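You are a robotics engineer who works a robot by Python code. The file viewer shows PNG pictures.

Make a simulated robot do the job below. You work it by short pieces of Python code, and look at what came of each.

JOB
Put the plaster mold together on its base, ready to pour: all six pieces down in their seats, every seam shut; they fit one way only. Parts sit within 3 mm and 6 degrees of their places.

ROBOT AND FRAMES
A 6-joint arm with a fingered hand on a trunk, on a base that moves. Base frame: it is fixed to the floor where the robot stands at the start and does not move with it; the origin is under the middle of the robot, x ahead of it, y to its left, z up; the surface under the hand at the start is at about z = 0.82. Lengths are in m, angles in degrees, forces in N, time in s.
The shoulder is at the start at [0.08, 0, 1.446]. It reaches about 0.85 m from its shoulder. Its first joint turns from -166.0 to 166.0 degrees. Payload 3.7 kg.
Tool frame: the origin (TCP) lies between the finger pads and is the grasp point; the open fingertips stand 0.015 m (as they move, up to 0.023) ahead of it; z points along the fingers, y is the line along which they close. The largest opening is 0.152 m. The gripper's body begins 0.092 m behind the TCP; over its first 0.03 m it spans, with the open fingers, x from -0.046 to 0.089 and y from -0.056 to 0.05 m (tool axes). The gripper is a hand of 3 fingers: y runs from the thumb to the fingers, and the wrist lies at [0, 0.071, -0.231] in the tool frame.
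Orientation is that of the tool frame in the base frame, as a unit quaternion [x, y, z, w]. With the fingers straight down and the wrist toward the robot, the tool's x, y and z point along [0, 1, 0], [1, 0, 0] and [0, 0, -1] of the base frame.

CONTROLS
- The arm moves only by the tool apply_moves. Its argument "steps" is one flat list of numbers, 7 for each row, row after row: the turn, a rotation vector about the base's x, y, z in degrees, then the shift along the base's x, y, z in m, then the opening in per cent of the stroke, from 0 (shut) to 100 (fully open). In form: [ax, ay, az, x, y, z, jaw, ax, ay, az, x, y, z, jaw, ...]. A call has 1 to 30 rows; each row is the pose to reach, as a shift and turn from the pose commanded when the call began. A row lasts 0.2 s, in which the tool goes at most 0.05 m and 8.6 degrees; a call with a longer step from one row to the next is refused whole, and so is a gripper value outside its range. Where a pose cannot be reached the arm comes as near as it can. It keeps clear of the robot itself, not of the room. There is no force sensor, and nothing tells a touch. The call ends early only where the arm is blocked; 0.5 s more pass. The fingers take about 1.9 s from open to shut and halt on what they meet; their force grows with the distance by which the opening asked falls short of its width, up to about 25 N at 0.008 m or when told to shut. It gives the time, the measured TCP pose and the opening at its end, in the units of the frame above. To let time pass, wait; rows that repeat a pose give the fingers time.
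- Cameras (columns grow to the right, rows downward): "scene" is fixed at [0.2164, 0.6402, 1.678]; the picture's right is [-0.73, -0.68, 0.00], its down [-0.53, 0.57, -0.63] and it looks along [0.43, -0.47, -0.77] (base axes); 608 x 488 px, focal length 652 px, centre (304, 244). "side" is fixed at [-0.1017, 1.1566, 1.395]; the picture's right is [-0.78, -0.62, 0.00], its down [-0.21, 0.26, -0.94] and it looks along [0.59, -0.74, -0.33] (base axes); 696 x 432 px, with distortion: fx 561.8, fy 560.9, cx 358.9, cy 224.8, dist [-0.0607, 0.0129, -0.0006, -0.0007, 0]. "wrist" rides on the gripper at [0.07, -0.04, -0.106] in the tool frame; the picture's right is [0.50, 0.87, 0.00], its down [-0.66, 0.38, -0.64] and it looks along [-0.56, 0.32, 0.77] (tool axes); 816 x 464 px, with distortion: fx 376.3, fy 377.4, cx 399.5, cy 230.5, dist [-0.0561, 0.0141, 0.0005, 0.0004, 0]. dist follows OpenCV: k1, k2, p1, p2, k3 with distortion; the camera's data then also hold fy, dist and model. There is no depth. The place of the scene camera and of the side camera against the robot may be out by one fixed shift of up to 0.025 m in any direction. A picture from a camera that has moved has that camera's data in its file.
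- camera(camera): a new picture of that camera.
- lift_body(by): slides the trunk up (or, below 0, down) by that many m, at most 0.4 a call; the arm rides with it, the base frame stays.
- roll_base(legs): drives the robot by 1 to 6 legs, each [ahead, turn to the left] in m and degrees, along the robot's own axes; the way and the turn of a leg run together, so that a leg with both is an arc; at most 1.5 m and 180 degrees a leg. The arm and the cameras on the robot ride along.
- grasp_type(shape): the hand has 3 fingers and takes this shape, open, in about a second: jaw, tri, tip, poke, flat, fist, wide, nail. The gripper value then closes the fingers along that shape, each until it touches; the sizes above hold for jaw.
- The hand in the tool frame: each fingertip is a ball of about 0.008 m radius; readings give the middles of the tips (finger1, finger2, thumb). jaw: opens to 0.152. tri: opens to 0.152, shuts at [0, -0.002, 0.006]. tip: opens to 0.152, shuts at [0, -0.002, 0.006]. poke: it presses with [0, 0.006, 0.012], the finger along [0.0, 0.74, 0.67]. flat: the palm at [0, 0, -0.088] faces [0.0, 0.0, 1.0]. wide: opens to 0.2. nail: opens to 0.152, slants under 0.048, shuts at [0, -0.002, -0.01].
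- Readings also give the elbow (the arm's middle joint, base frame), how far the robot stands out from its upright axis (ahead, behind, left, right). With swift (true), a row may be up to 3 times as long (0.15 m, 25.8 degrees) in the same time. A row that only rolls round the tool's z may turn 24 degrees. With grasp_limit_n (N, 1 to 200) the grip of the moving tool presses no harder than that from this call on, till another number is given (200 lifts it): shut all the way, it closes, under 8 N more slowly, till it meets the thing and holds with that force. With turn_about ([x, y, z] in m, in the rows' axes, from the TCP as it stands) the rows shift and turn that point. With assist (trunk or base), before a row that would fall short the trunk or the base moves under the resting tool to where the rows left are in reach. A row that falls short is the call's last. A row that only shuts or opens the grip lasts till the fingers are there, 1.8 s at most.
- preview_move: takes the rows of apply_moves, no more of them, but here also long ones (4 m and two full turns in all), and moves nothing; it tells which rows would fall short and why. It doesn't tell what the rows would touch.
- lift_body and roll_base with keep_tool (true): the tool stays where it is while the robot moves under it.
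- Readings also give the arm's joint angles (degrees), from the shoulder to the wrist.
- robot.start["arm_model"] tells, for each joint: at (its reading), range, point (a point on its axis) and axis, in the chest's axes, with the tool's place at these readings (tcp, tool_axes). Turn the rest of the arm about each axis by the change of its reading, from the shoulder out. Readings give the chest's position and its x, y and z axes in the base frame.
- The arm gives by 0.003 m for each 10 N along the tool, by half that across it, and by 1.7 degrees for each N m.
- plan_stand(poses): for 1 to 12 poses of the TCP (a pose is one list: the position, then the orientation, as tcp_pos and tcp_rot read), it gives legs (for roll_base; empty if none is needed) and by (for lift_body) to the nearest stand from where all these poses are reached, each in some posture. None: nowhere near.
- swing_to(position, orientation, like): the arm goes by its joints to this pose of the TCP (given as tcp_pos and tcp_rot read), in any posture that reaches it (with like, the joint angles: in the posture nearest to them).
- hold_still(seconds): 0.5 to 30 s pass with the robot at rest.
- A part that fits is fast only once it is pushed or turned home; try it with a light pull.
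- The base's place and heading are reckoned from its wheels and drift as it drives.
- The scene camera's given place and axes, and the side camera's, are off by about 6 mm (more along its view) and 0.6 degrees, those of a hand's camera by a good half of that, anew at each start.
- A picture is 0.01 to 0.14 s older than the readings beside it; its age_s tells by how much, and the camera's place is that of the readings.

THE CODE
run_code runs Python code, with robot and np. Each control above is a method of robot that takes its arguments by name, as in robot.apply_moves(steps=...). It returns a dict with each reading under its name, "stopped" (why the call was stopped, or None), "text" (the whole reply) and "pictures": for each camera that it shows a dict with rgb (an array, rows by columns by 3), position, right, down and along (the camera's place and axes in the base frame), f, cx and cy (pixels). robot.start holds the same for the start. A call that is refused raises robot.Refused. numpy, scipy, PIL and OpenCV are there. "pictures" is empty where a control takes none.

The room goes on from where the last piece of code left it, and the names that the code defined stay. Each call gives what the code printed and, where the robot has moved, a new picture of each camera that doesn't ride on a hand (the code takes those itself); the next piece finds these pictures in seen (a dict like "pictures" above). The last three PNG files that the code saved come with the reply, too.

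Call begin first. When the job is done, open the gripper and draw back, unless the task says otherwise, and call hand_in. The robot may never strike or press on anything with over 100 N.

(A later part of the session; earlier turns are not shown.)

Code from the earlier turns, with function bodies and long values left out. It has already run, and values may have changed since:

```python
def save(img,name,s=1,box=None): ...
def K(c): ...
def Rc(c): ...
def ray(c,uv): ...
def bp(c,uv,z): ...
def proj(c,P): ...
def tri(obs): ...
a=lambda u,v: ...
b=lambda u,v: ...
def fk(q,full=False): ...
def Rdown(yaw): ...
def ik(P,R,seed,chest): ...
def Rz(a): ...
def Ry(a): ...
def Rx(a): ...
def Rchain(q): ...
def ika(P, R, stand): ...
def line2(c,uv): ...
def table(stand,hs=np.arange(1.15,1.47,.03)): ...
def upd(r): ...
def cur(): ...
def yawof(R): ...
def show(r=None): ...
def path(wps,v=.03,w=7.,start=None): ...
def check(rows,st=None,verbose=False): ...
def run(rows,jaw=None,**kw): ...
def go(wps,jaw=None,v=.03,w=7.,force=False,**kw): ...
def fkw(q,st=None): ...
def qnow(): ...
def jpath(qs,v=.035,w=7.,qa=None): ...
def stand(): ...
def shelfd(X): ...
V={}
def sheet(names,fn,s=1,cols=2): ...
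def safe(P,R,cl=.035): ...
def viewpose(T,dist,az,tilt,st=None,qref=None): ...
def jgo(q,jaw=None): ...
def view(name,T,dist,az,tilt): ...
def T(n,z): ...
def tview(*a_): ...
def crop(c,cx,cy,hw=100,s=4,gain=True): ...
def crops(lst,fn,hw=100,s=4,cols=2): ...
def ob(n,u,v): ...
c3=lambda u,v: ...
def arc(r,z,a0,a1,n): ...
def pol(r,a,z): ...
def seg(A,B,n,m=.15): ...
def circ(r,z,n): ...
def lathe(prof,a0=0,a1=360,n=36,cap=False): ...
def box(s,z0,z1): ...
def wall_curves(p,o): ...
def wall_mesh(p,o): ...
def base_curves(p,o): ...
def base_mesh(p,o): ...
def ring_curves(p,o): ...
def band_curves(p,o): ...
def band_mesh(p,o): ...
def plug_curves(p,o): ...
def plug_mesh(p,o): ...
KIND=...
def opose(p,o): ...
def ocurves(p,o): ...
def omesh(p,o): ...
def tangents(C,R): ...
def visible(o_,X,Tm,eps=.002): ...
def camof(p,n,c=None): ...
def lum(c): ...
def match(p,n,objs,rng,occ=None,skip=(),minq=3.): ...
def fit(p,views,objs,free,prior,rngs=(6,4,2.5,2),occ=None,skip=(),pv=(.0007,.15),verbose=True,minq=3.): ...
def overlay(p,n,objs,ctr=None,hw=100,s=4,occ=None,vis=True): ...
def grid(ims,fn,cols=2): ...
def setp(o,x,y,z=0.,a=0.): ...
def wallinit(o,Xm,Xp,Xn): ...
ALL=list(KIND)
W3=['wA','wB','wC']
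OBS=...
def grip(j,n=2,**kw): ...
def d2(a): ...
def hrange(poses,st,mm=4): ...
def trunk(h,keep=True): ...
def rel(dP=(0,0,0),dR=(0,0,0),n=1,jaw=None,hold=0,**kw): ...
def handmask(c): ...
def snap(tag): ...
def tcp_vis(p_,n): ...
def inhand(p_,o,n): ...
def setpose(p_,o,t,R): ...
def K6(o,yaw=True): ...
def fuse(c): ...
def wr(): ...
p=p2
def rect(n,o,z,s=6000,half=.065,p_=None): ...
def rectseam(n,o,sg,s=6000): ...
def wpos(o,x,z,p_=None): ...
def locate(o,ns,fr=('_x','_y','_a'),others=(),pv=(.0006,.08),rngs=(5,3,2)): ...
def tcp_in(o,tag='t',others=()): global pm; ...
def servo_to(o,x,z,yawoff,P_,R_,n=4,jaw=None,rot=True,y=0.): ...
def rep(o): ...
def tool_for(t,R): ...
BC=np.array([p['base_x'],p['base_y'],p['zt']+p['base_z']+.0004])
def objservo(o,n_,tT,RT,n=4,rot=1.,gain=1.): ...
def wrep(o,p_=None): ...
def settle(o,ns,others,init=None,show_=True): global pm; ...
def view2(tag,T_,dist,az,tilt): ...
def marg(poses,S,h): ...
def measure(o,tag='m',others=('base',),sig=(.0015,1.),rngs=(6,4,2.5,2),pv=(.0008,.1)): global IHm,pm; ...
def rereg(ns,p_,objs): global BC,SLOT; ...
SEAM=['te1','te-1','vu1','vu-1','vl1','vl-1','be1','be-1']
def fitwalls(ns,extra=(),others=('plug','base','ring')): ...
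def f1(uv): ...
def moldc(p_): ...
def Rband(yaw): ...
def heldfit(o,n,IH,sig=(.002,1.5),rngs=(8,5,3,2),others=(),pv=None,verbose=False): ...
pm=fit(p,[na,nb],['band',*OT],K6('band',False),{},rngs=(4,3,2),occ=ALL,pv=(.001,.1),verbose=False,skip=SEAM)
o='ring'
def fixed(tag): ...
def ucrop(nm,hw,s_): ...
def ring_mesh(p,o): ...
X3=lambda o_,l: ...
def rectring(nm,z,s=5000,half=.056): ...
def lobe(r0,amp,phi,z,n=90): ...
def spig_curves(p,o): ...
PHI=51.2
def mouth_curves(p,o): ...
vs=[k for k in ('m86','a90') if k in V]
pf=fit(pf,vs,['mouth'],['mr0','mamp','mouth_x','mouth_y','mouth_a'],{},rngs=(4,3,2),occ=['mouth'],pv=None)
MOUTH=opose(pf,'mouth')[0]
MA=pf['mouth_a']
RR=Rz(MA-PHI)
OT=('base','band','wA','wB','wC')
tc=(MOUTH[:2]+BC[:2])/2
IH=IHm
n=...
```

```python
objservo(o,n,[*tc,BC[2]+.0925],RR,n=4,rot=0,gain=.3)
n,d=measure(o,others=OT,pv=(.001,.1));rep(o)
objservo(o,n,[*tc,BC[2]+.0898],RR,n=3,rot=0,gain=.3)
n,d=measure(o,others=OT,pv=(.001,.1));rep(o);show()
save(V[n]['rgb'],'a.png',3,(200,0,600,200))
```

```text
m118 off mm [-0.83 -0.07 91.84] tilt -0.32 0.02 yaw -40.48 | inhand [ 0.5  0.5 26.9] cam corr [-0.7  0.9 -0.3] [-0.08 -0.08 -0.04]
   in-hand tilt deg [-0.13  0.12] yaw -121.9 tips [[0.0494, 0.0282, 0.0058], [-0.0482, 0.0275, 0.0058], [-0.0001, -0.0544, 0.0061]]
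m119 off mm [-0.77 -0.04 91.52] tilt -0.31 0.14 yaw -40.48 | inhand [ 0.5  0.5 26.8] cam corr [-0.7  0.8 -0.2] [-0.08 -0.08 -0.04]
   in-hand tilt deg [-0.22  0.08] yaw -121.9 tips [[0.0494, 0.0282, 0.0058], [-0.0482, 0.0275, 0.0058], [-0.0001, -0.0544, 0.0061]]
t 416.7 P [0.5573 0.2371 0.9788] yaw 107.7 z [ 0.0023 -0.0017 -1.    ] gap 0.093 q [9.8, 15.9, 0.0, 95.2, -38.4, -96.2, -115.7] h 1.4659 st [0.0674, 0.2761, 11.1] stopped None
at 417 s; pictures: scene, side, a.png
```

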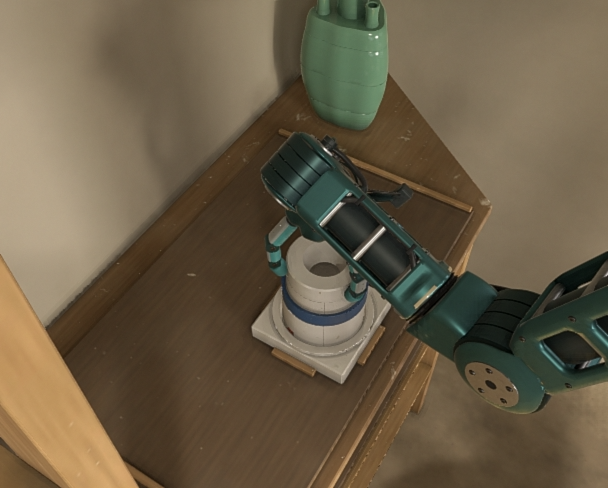

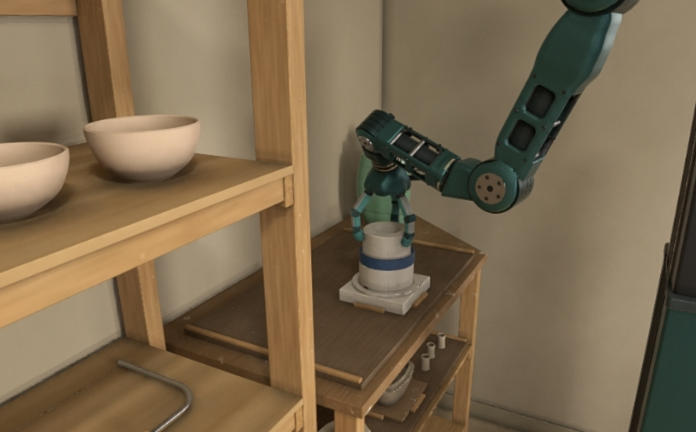

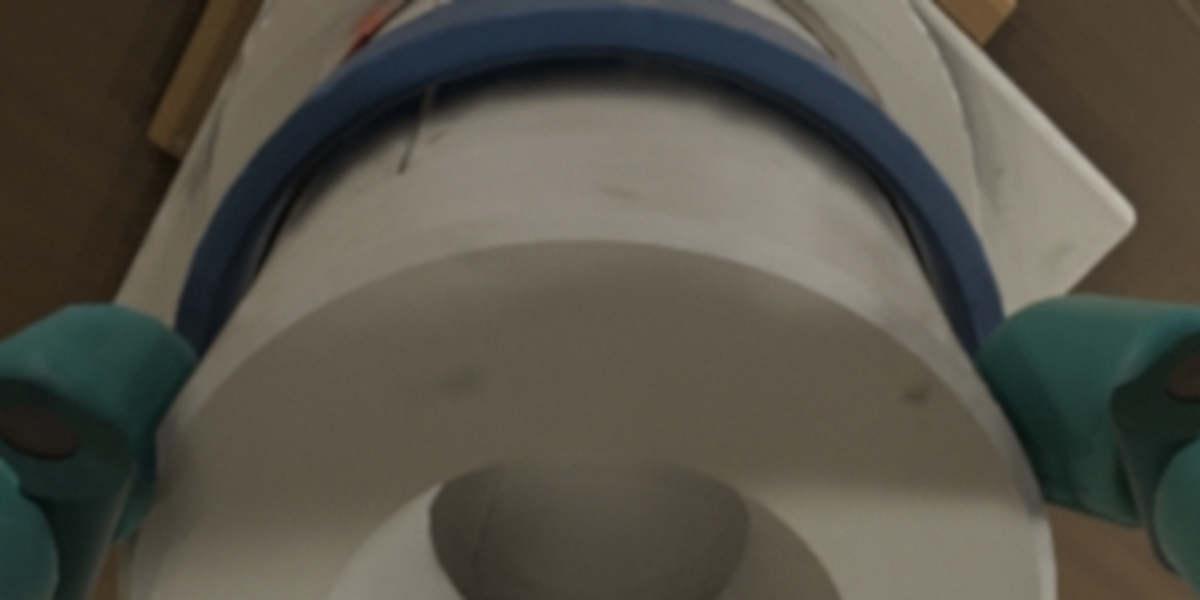

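```python
pa=pm;rel((0,0,.001),n=1,hold=1)
grip(0,n=3,grasp_limit_n=3);grip(84,n=4);na=snap('a')
rel((0,0,.06),n=7,hold=1);grip(100)
setpose(p,'ring',*opose(pa,'ring'));OBS.pop('ring');OBS['mold']=(*BC[:2],.062,.99)
ns=[]
for az,tilt,dist in ((-10,45,.29),(70,45,.28),(140,42,.28),(110,6,.31)):
    try: ns.append(view2('f',BC+[0,0,.07],dist,az,tilt))
    except Exception as e: print(e)
ns=[x for x in ns if x]
pm=fit(p,ns,['ring','band','base']+W3,K6('ring',False)+K6('band',False)+[w_+k for w_ in W3 for k in ('_x','_y','_z')],{},rngs=(4,3,2),occ=ALL,pv=(.001,.1),verbose=False,skip=SEAM+['top'])
for o_ in ('ring','band'): print(o_,((opose(pm,o_)[0]-BC)*1000).round(2),round(pm[o_+'_rx'],2),round(pm[o_+'_ry'],2))
for o_ in W3: print(o_,end='');wrep(o_,pm)
grid([crop(V[n],*proj(camof(pm,n),BC+[0,0,.06]),133.4,3)[:800,:800] for n in ns],'a.png',2)
```

```text
f121 [-31.8, -11.8, 0.0, 112.0, -91.6, -98.7, -95.5]
f122 [35.6, 15.8, 0.0, 111.7, -6.8, -96.6, -149.7]
f123 [35.1, 33.6, 0.0, 80.2, 37.6, -92.9, 142.0]
f124 [36.2, 3.4, 0.0, 131.5, 44.9, -87.8, 120.9]
ring [-0.27 -0.08 91.38] -0.05 0.07
band [-1.17 -0.44 56.12] -1.14 1.0
wA   seat frame: foot (rad,tan,z) mm [-0.31 -0.97 -2.09] top [-0.15 -0.49 -2.09] rot deg [-0.27  0.09 -0.08]
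wB   seat frame: foot (rad,tan,z) mm [-3.05  0.3  -6.25] top [-2.53  0.77 -6.25] rot deg [-0.27  0.3  -0.11]
wC   seat frame: foot (rad,tan,z) mm [-1.58  0.29 -2.26] top [-1.51  0.17 -2.26] rot deg [0.07 0.04 0.89]
at 441 s; pictures: scene, side, a.png
```

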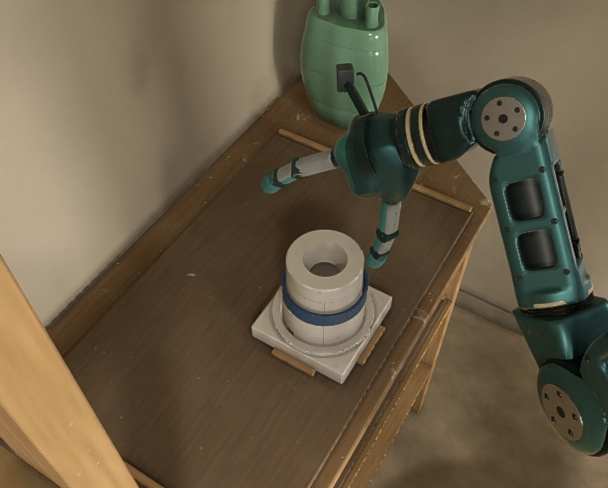

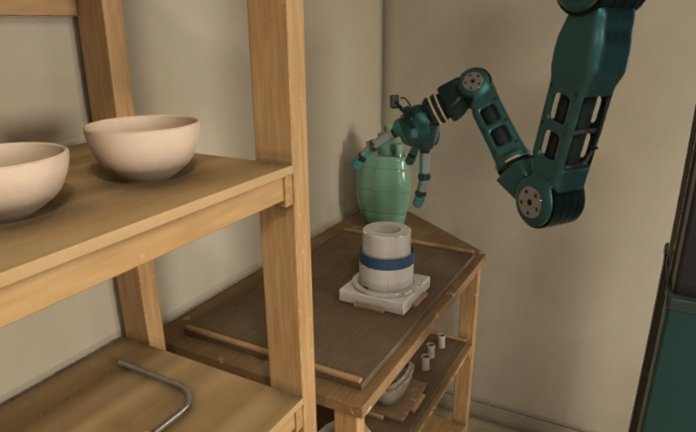

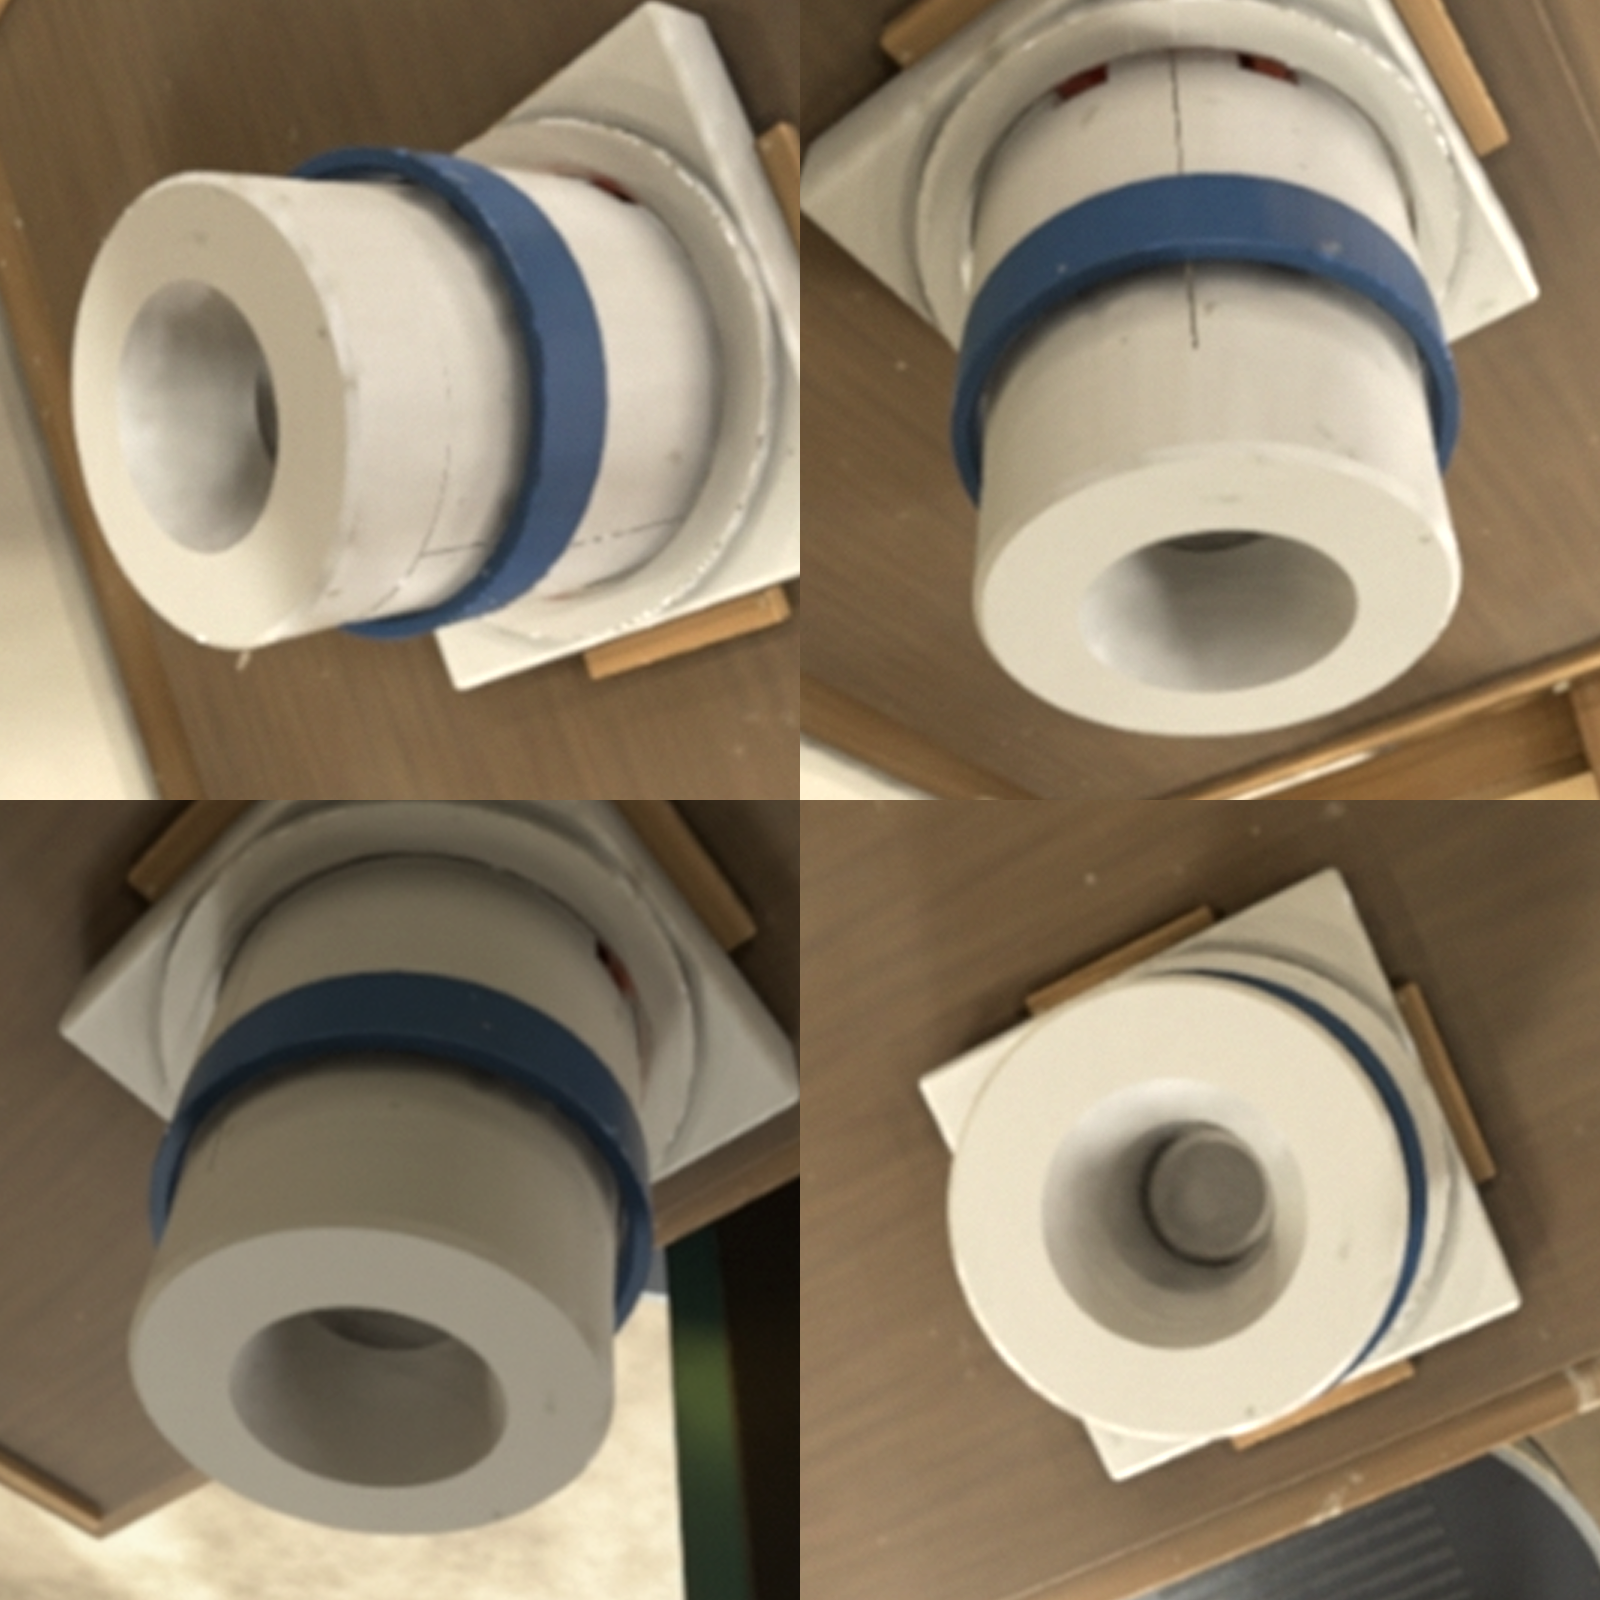

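```python
r = robot.hold_still(seconds=0.5)
print(r['text'])
```

```text
t: 441.7
tcp_pos: [0.5462, 0.2228, 1.1065]
tcp_rot: [0.892, -0.378, 0.235, -0.074]
finger_gap: 0.151
shape: jaw
fingertips: [[0.0736, 0.0429, 0.006], [-0.0728, 0.0419, 0.0057], [-0.0001, -0.0847, 0.0066]]
joint angles: [36.2, 3.5, 0.0, 131.4, 45.0, -87.9, 121.0]
elbow: [0.1993, 0.2699, 1.129]
trunk travel left (down, up): [-0.83, 0.01]
robot x, y, heading: [0.0674, 0.2761, 11.1]
stands out: [0.535, 0.268, 0.304, 0.304]
chest position: [0.0721, 0.2788, 1.4671]
chest axes: [[0.981, 0.1942, 0.0003], [-0.1942, 0.981, -0.0002], [-0.0003, 0.0002, 1.0]]
at 442 s; pictures: scene, side
```

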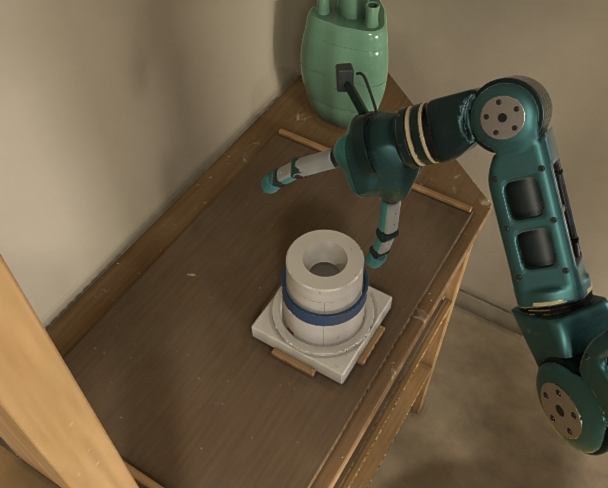

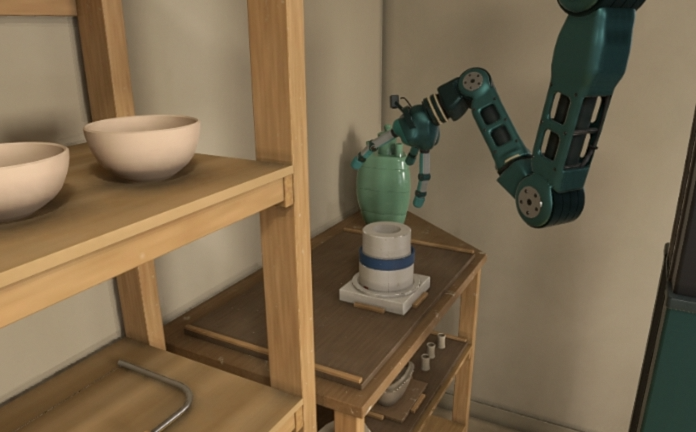

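```python
rows=[]
tgt=np.array([-0.07,-0.04,0.09])
pts=[np.array([0,0,0.025]),np.array([-0.005,-0.003,0.05])]
for k in range(1,5):
    pts.append(pts[1]+(tgt-pts[1])*k/4)
for p in pts: rows+= [0,0,0,*map(float,p),100]
pv=robot.preview_move(steps=rows)
print(pv['text'])
```

```text
would fall short: row 6 (row 6: joint 3 at its end (1 is at the shoulder); short by 0.007 m and 0.0 degrees; no clear posture reaches the last pose from here; it does with the base -0.1 m ahead and 0.0 to the left; it does with the tool turned by [9.0, -11.0, 5.0] degrees about the base axes; with assist the robot looks for a place from which the rows are in reach)
fingertips at the last pose, as now bent (base frame): [[0.498, 0.101, 1.207], [0.41, 0.205, 1.154], [0.535, 0.242, 1.219]]
at 442 s; pictures: scene, side
```

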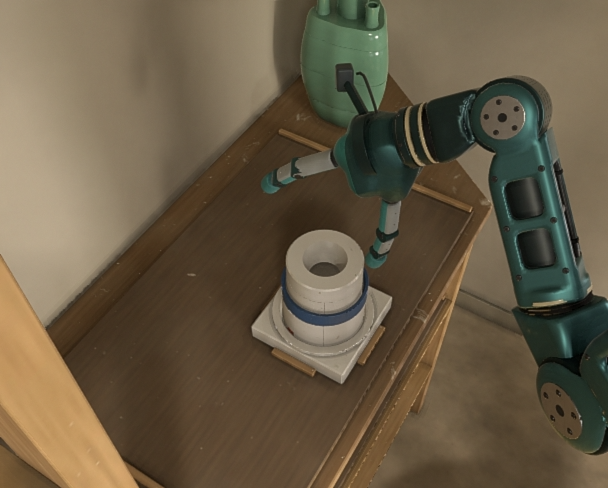

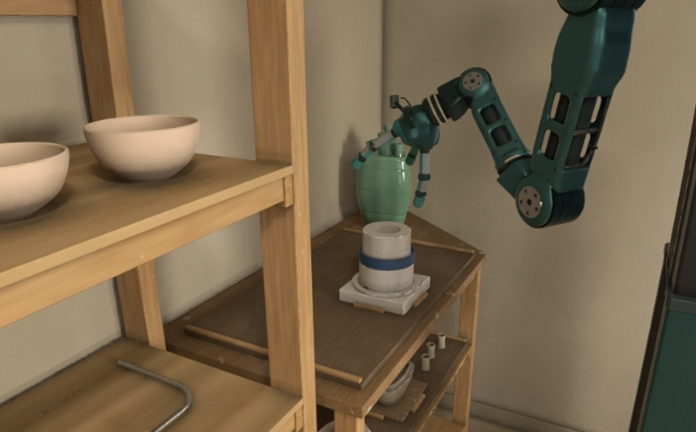

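```python
r=robot.apply_moves(steps=rows[:28])
print(r['text'])
from PIL import Image
pw=robot.camera(camera='wrist')['pictures']['wrist']
Image.fromarray(pw['rgb']).save('final_wrist.png')
ps=robot.camera(camera='scene')['pictures']['scene']
Image.fromarray(ps['rgb']).crop((230,200,420,400)).resize((760,800),Image.LANCZOS).save('final_scene.png')
pd=robot.camera(camera='side')['pictures']['side']
Image.fromarray(pd['rgb']).crop((325,205,450,325)).resize((750,720),Image.LANCZOS).save('final_side.png')
```

```text
t: 442.8
tcp_pos: [0.509, 0.2016, 1.1775]
tcp_rot: [0.893, -0.377, 0.235, -0.075]
finger_gap: 0.151
shape: jaw
fingertips: [[0.0736, 0.0429, 0.006], [-0.0728, 0.0419, 0.0057], [-0.0001, -0.0847, 0.0066]]
joint angles: [44.4, 10.4, 0.0, 143.6, 53.0, -104.0, 132.3]
elbow: [0.2298, 0.243, 1.1378]
joints allow a turn about the tool's z of: [20.0, -20.0]
trunk travel left (down, up): [-0.83, 0.01]
robot x, y, heading: [0.0674, 0.2761, 11.1]
stands out: [0.494, 0.268, 0.304, 0.304]
chest position: [0.0731, 0.2799, 1.4667]
chest axes: [[0.981, 0.1942, 0.0006], [-0.1942, 0.981, 0.0002], [-0.0006, -0.0003, 1.0]]
at 443 s; pictures: scene, side, final_wrist.png, final_scene.png, final_side.png
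```

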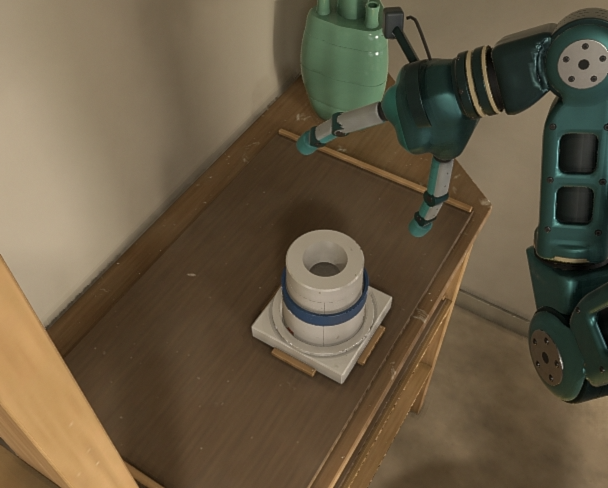

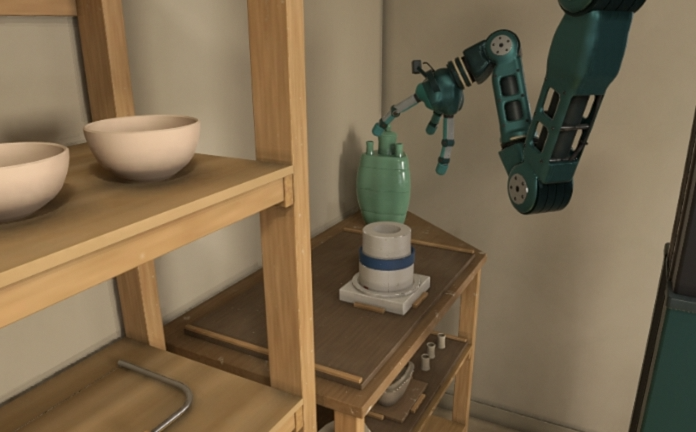

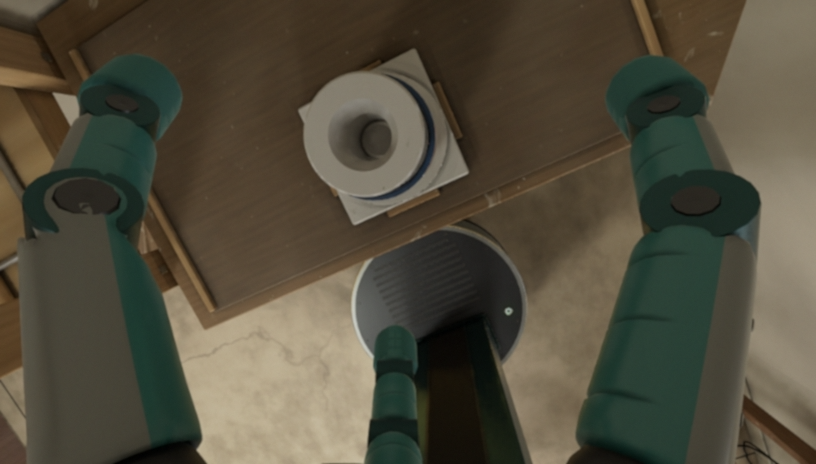

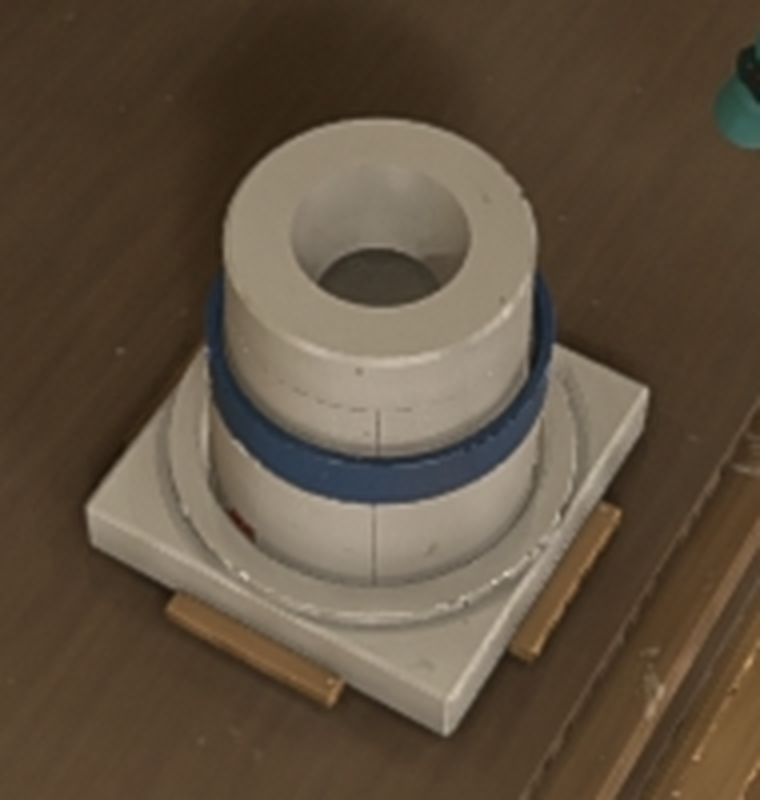

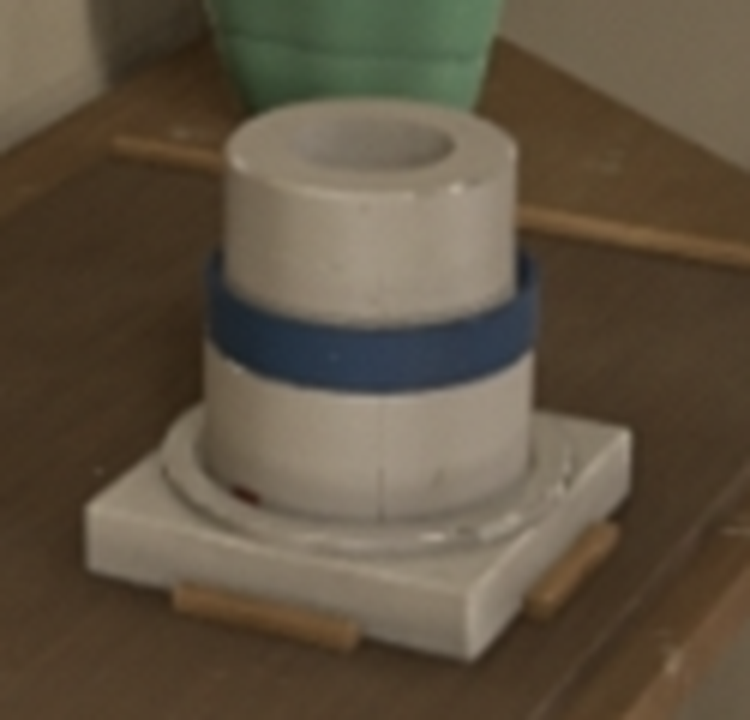

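Request:
hand_in()

```text
Handed in.
```

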